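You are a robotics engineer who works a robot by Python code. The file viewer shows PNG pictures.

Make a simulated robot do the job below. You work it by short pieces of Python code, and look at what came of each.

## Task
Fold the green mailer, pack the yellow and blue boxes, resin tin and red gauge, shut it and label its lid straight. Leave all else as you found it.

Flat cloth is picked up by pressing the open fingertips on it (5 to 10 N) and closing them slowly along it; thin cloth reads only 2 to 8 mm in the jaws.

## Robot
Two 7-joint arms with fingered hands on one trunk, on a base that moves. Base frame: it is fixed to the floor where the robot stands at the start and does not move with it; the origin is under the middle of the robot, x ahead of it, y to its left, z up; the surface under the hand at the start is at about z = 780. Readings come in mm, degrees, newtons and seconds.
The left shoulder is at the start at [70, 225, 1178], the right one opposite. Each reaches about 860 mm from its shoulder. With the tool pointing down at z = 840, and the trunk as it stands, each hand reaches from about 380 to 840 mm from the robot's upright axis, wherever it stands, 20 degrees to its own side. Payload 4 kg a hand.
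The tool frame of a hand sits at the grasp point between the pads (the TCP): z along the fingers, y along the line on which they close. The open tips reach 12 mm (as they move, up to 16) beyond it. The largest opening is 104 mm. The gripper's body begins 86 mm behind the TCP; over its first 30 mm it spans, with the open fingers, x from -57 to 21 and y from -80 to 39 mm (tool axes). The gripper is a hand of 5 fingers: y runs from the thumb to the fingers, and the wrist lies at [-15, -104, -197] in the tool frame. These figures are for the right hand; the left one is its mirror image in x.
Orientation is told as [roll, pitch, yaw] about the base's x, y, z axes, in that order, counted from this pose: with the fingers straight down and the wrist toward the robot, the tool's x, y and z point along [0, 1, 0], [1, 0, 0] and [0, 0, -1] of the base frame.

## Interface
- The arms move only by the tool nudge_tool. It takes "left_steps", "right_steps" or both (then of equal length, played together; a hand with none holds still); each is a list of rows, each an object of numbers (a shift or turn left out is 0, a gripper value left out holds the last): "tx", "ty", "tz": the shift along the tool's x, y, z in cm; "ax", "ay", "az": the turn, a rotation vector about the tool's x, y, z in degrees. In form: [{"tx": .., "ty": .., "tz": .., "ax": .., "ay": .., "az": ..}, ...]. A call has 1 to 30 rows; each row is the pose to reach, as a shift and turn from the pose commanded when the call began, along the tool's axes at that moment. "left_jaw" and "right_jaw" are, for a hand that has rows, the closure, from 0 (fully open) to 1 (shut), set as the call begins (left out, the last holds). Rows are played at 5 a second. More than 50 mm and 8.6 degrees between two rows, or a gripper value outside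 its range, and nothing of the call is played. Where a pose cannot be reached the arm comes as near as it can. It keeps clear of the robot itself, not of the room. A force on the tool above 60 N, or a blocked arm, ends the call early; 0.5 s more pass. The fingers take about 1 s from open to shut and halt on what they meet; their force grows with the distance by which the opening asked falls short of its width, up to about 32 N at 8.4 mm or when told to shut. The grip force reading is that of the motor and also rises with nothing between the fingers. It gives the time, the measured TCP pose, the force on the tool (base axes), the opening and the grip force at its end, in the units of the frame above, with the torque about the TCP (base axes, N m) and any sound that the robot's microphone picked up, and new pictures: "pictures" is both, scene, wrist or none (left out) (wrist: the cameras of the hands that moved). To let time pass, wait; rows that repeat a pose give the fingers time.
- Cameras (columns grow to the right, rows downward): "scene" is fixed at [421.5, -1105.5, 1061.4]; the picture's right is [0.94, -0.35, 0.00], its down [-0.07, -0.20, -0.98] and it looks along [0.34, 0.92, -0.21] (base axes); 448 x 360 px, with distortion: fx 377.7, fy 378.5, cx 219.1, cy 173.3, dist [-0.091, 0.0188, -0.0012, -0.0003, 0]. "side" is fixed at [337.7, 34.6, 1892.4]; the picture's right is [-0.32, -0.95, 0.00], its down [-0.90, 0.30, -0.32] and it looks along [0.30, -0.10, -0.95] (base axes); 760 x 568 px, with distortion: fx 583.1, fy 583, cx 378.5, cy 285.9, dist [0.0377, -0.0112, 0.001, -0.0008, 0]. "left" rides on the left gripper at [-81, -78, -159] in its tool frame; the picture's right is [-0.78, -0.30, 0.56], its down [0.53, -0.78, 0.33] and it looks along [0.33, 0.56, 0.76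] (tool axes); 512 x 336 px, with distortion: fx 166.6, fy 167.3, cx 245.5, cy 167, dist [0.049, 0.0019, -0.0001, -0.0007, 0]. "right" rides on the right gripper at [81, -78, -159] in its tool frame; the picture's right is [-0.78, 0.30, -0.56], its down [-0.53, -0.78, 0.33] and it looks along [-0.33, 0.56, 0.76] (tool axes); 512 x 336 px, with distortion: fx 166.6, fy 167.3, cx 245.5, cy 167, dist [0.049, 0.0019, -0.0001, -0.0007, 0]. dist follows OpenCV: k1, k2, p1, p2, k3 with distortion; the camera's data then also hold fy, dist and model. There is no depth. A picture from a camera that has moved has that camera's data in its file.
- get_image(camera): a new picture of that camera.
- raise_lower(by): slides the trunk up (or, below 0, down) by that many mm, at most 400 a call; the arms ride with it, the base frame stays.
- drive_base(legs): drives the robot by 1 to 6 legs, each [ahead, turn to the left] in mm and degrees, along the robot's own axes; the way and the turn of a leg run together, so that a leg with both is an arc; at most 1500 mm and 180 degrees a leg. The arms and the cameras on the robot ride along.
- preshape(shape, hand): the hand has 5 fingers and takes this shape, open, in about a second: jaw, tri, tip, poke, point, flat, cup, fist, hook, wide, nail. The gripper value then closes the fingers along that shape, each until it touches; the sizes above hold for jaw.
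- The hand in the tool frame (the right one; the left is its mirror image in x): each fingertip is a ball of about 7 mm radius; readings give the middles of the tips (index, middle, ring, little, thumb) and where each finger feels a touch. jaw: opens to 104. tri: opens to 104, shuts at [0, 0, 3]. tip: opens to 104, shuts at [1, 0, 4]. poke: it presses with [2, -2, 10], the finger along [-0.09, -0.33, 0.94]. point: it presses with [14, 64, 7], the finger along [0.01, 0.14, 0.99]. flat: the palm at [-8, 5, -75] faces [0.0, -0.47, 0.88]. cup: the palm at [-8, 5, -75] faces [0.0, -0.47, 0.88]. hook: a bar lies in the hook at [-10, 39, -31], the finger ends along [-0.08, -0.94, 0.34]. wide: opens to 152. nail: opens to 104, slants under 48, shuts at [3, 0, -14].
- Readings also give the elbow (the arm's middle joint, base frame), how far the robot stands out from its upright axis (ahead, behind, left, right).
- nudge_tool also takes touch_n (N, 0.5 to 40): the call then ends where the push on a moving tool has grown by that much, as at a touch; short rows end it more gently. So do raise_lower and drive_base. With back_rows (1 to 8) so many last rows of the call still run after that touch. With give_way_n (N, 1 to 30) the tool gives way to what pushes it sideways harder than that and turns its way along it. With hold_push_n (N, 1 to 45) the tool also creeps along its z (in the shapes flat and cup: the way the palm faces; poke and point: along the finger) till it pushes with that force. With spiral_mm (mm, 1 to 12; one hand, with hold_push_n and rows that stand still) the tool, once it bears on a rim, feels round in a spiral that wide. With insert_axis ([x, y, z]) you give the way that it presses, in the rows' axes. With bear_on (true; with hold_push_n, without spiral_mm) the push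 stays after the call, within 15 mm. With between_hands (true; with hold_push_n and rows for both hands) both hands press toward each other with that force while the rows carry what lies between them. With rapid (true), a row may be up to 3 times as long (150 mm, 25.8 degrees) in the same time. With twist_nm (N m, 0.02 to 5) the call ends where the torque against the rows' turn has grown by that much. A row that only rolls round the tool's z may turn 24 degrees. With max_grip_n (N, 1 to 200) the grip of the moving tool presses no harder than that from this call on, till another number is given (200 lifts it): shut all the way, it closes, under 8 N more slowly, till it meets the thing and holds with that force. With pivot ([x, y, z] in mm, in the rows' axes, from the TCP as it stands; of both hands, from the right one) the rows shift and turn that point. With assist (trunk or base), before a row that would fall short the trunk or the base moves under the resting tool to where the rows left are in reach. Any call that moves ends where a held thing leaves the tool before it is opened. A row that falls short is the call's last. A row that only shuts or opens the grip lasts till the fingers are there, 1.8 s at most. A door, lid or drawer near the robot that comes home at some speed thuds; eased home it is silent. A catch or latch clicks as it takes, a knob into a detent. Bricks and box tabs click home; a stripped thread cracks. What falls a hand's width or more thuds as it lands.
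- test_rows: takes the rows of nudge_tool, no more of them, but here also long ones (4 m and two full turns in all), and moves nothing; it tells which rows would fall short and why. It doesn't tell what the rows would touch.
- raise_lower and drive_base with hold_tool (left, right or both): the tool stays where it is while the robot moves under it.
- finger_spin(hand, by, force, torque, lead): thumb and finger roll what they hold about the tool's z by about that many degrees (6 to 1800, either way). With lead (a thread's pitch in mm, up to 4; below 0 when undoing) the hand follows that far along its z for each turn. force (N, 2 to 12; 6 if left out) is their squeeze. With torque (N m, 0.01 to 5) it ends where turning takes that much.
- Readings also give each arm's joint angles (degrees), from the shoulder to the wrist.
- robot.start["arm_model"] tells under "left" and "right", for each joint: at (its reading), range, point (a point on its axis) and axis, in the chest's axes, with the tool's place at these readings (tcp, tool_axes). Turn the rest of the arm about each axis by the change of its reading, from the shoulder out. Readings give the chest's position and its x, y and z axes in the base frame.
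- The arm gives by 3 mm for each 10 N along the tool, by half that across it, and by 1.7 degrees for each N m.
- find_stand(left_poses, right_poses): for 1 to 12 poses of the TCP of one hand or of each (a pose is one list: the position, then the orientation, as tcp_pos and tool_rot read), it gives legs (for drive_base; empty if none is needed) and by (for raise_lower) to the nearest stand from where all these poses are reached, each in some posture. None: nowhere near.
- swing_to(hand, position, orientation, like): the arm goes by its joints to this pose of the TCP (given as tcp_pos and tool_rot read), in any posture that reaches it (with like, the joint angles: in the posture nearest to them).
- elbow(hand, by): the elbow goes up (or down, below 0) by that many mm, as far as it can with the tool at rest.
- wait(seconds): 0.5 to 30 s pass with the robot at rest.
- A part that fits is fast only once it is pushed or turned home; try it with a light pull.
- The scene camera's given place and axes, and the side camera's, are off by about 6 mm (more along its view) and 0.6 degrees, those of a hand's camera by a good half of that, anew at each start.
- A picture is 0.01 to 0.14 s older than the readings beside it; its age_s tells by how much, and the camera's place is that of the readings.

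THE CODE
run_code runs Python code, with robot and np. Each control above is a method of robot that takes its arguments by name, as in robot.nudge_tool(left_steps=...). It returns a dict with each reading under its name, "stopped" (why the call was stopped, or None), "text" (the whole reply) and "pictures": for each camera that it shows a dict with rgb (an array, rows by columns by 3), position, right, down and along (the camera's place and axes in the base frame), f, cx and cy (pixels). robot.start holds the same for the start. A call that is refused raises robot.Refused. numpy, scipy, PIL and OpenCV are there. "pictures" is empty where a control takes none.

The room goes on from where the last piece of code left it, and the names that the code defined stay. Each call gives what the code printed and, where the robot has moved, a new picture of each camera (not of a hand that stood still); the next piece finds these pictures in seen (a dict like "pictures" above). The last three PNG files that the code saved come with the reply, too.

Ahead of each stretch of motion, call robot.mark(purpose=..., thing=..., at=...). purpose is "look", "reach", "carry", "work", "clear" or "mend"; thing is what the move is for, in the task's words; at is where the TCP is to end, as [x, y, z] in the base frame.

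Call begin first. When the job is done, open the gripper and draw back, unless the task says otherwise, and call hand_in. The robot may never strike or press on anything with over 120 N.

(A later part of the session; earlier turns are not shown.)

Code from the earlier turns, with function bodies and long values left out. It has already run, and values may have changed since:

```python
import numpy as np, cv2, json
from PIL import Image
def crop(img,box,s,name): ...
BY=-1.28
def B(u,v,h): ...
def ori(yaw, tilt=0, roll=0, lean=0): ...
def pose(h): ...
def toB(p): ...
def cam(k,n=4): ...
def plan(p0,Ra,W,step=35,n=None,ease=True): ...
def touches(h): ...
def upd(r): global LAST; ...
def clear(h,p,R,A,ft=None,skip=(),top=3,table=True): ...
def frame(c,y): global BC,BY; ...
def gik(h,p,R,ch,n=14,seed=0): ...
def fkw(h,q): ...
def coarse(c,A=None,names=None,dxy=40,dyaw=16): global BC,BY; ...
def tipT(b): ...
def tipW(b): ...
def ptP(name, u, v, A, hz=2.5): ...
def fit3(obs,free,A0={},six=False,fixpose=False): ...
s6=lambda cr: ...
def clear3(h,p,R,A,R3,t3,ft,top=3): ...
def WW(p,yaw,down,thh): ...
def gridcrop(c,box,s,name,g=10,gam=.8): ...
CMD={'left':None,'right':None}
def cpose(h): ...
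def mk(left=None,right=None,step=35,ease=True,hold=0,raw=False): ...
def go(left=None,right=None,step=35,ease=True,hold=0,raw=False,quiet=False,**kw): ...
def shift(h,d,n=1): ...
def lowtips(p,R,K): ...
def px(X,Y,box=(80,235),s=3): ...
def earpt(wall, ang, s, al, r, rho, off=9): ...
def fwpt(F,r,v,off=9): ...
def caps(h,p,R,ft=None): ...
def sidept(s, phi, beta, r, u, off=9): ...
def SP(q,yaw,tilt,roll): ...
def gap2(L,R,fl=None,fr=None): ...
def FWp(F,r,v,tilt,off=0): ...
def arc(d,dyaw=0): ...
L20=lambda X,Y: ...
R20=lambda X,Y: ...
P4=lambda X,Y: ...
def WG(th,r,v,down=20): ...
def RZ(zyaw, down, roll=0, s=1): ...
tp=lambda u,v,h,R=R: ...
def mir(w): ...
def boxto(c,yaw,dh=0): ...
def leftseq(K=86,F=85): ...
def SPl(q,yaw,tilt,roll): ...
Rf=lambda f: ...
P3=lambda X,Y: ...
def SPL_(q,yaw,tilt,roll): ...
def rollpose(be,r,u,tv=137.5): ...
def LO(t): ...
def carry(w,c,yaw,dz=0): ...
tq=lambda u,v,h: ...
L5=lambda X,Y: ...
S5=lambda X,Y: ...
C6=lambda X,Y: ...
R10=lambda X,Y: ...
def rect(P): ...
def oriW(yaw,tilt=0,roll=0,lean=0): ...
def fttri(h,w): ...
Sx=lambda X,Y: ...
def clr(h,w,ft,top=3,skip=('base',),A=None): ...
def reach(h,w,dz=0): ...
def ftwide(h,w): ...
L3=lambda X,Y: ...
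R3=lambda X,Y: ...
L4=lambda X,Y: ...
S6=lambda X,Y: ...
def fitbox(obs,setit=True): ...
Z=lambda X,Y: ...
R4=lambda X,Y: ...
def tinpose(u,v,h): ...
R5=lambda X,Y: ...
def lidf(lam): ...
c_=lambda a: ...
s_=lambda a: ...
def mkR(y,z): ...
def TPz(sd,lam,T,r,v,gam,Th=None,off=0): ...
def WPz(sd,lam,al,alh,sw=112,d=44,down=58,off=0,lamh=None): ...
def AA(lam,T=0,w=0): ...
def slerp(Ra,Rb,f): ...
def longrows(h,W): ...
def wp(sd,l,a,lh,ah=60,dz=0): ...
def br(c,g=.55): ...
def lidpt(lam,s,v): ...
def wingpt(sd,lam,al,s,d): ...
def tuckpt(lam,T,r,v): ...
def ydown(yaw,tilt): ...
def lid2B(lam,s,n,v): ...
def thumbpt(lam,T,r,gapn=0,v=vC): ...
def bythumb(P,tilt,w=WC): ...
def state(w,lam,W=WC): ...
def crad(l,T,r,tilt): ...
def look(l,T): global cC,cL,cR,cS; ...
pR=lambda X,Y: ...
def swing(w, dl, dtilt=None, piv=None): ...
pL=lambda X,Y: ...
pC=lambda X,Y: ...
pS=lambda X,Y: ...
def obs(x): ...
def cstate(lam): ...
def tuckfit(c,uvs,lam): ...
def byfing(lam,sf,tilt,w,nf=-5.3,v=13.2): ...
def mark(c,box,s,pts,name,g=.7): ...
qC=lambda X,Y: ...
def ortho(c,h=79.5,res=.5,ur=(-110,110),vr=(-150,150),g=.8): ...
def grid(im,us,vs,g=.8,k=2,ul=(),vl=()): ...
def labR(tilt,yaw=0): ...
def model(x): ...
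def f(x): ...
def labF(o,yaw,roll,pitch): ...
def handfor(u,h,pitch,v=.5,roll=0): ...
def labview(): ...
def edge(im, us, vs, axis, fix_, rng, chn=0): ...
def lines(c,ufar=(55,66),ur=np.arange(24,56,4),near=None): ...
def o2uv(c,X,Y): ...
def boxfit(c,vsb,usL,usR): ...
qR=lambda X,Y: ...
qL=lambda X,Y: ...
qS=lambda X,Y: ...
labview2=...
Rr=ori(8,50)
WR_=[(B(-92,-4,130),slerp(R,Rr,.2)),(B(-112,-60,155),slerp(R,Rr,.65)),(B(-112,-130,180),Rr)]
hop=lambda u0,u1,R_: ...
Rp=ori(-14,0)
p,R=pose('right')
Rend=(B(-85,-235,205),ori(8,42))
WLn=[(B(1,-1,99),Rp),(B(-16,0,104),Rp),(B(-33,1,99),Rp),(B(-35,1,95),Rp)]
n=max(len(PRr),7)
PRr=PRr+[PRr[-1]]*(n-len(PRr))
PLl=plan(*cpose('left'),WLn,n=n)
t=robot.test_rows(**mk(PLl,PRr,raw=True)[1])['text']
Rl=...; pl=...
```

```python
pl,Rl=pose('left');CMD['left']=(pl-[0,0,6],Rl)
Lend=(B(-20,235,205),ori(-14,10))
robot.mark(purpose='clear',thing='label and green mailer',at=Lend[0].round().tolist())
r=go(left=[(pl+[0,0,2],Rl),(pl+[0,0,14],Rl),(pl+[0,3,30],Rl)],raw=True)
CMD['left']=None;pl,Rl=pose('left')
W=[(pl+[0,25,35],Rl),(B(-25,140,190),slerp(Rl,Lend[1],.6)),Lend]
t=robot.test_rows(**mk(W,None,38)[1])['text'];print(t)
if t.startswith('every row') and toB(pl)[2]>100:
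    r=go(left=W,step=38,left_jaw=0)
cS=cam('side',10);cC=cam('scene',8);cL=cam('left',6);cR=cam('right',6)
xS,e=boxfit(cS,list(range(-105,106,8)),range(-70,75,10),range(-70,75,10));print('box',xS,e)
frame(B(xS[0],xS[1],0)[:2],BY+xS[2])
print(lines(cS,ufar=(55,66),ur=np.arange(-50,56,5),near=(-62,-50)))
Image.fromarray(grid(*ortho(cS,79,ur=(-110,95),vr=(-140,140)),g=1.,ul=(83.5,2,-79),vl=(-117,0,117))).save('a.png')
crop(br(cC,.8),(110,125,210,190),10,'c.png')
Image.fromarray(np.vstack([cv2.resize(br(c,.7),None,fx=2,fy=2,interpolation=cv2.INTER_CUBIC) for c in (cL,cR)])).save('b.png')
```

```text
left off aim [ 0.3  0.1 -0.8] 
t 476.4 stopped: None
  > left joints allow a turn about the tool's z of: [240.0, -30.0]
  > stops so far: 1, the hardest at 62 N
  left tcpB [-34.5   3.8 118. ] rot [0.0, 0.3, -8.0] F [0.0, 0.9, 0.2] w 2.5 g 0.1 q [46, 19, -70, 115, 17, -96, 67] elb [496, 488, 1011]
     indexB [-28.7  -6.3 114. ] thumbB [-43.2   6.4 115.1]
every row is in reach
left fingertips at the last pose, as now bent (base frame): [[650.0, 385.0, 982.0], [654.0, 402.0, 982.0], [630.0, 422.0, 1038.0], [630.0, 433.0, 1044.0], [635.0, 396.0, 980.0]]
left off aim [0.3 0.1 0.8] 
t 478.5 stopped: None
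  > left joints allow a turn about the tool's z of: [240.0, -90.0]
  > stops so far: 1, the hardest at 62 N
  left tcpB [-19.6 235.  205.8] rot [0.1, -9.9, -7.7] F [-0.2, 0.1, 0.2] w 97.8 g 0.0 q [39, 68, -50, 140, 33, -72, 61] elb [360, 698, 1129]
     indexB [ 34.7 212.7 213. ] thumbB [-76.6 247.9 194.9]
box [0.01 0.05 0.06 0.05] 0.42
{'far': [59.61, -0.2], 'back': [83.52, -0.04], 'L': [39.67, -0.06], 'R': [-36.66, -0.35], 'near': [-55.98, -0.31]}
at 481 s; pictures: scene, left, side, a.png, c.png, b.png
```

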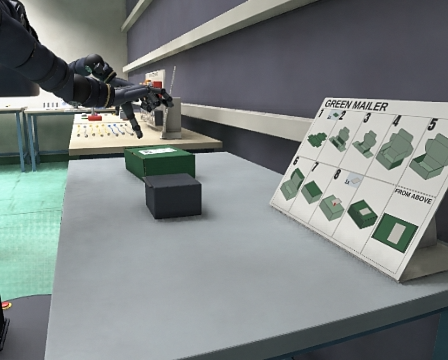

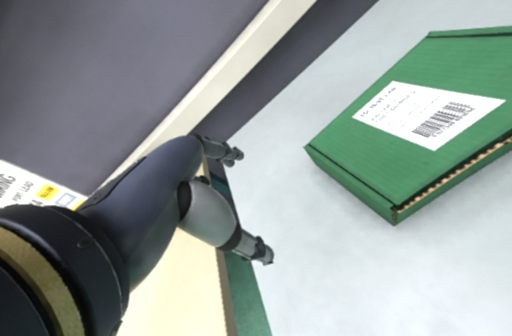

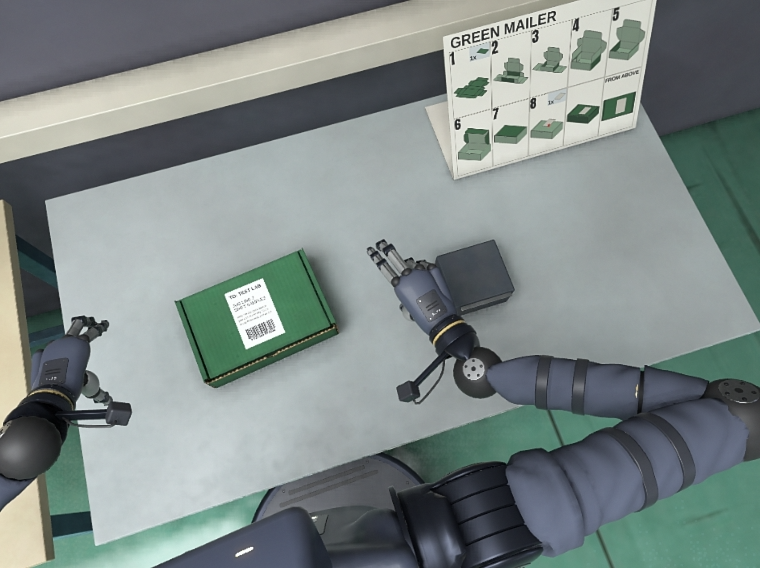

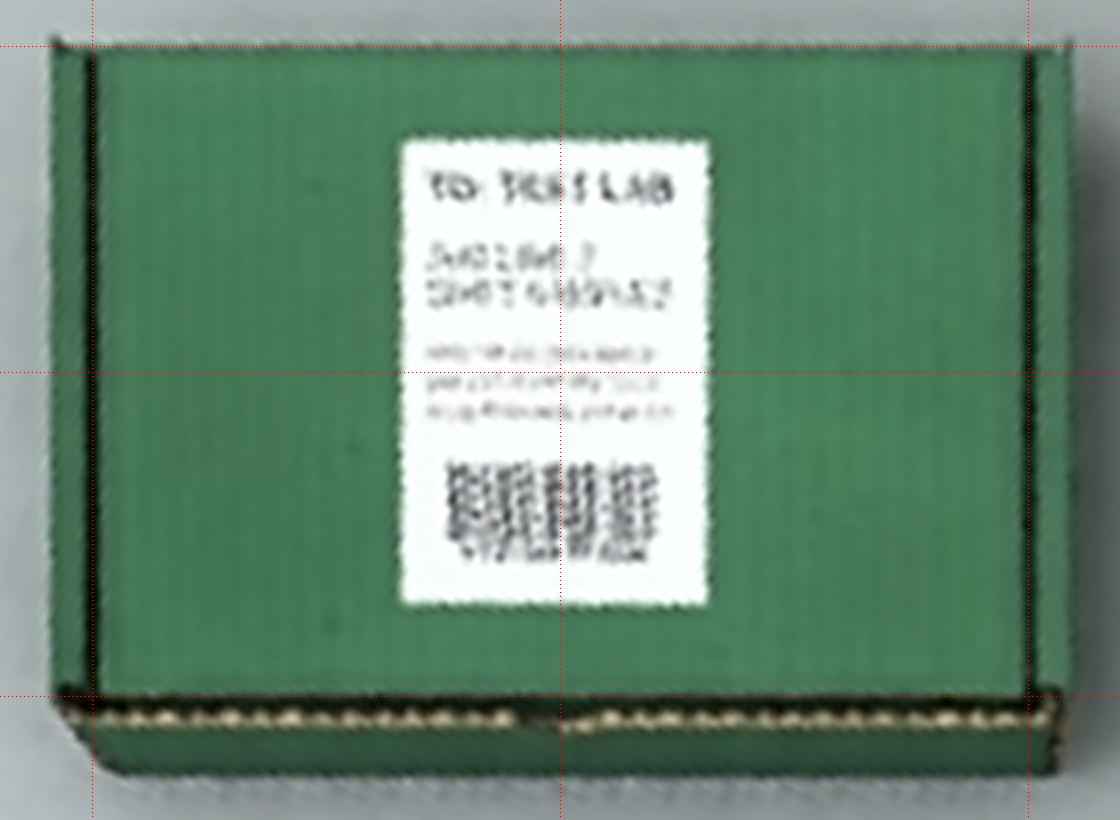

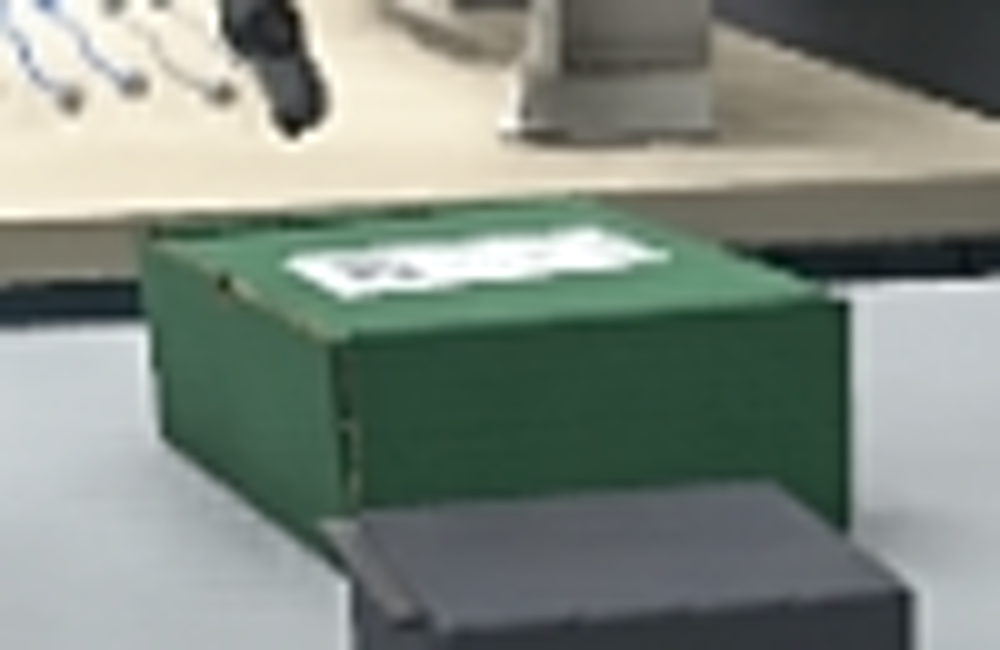

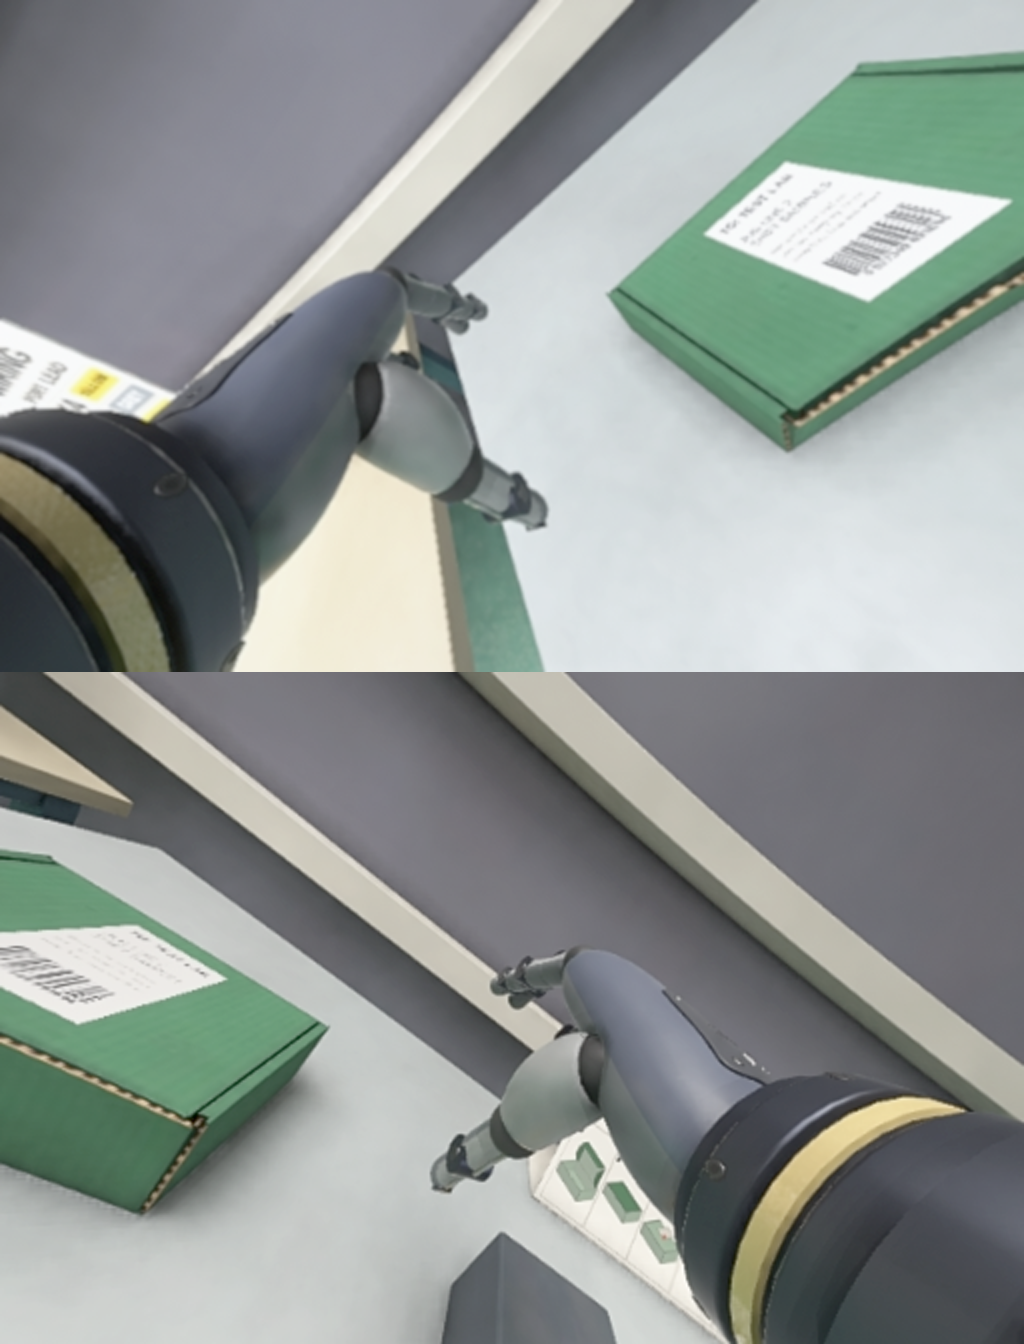

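```python
a0=cam('scene',6);s0=cam('side',6)
r=upd(robot.wait(seconds=6));print([l for l in r['text'].split('\n') if 'sound' in l or 'stops' in l or 'touch' in l])
a1=cam('scene',6);s1=cam('side',6)
print('change at the box',np.abs(a0['rgb'][140:180,120:200].astype(float)-a1['rgb'][140:180,120:200]).max(),np.abs(s0['rgb'][245:390,170:345].astype(float)-s1['rgb'][245:390,170:345]).max())
print(lines(s1,ufar=(55,66),ur=np.arange(-50,56,5),near=(-62,-50)))
st=robot.start['pictures'];print(st.keys())
Image.fromarray(np.vstack([st['side']['rgb'],s1['rgb'].astype(np.uint8)])).save('a.png')
Image.fromarray(cv2.resize(np.hstack([st['scene']['rgb'],a1['rgb'].astype(np.uint8)]),None,fx=1.6,fy=1.6,interpolation=cv2.INTER_CUBIC)).save('b.png')
```

```text
['stops so far: 1, the hardest at 62 N']
change at the box 2.0 2.0
{'far': [59.61, -0.21], 'back': [83.51, -0.04], 'L': [39.68, -0.06], 'R': [-36.66, -0.35], 'near': [-55.98, -0.32]}
dict_keys(['scene', 'right', 'left', 'side'])
at 492 s; pictures: scene, side, a.png, b.png
```

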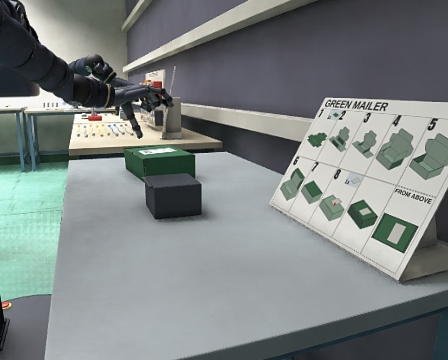

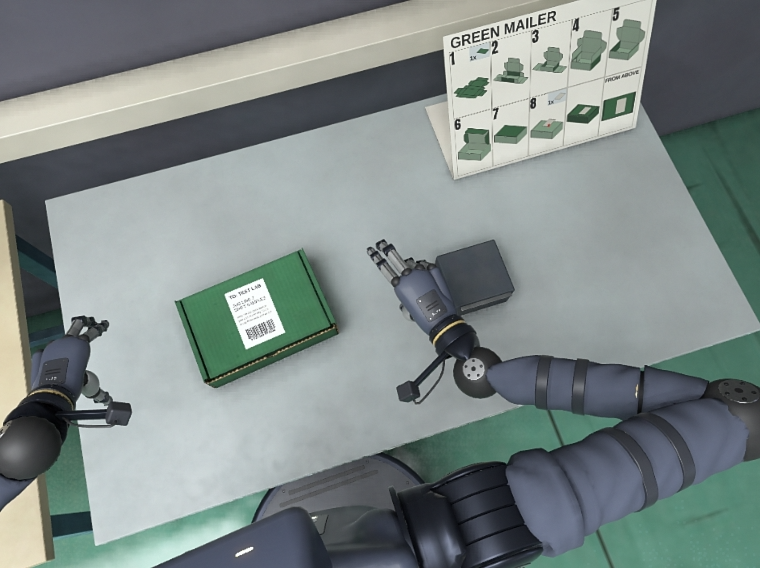

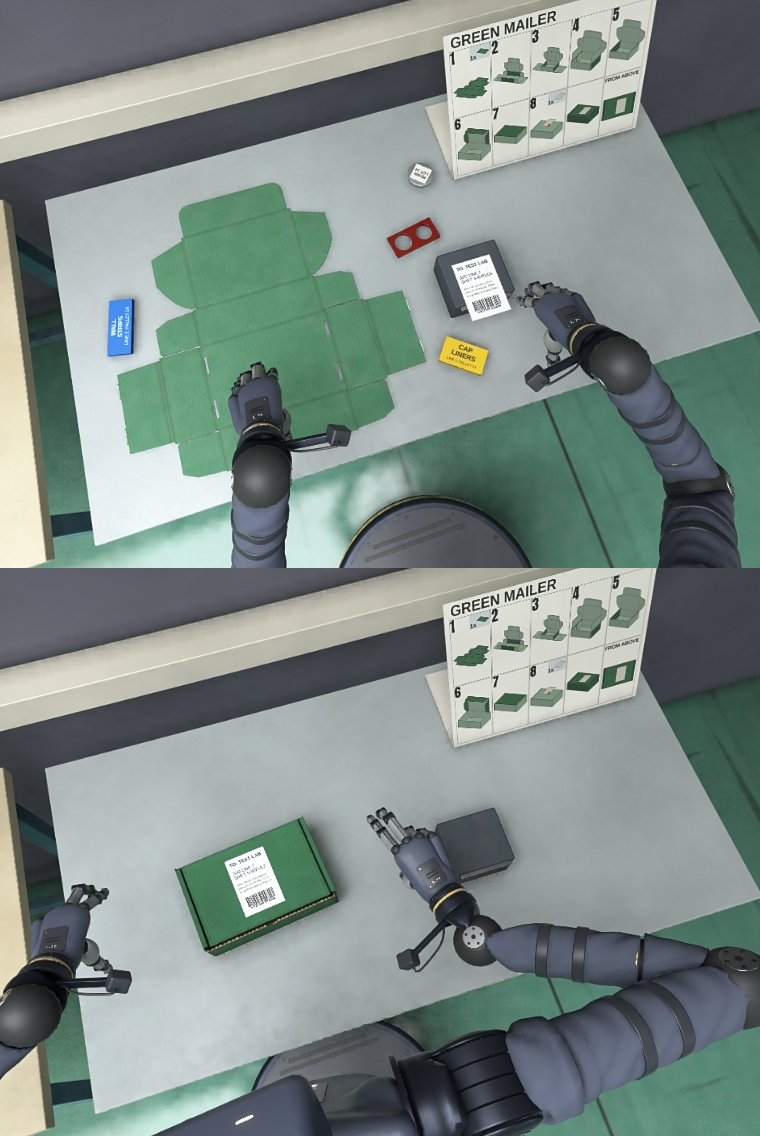

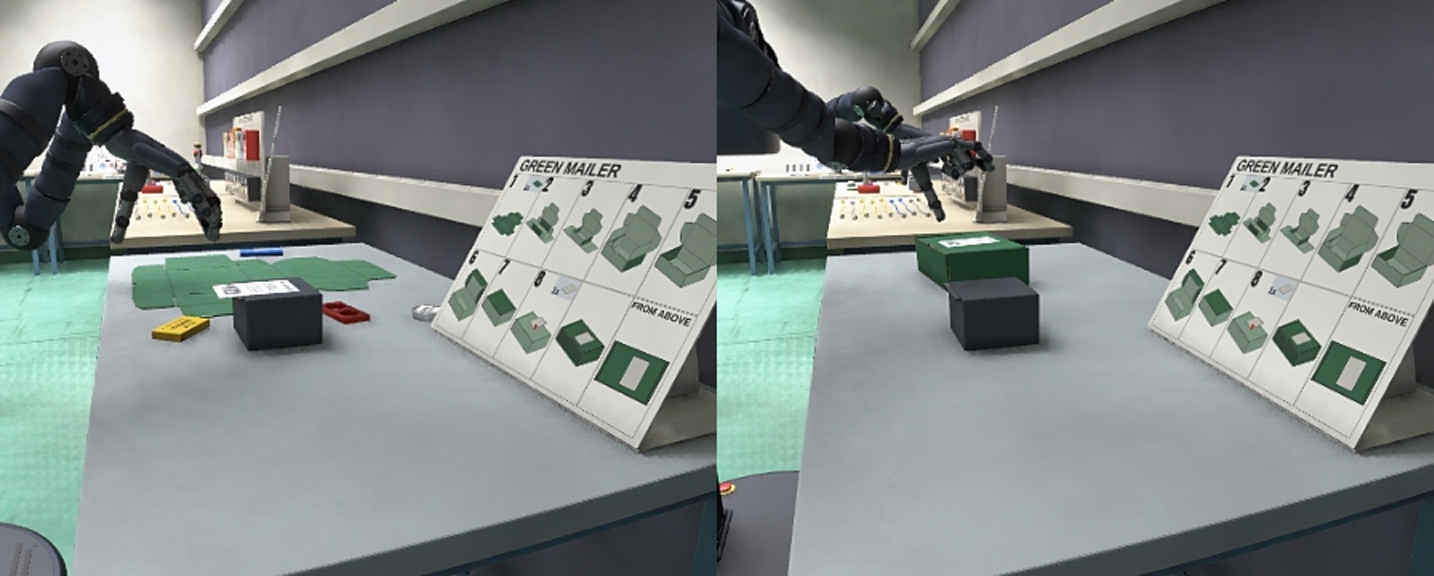

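Request:
hand_in()

```text
Handed in.
```

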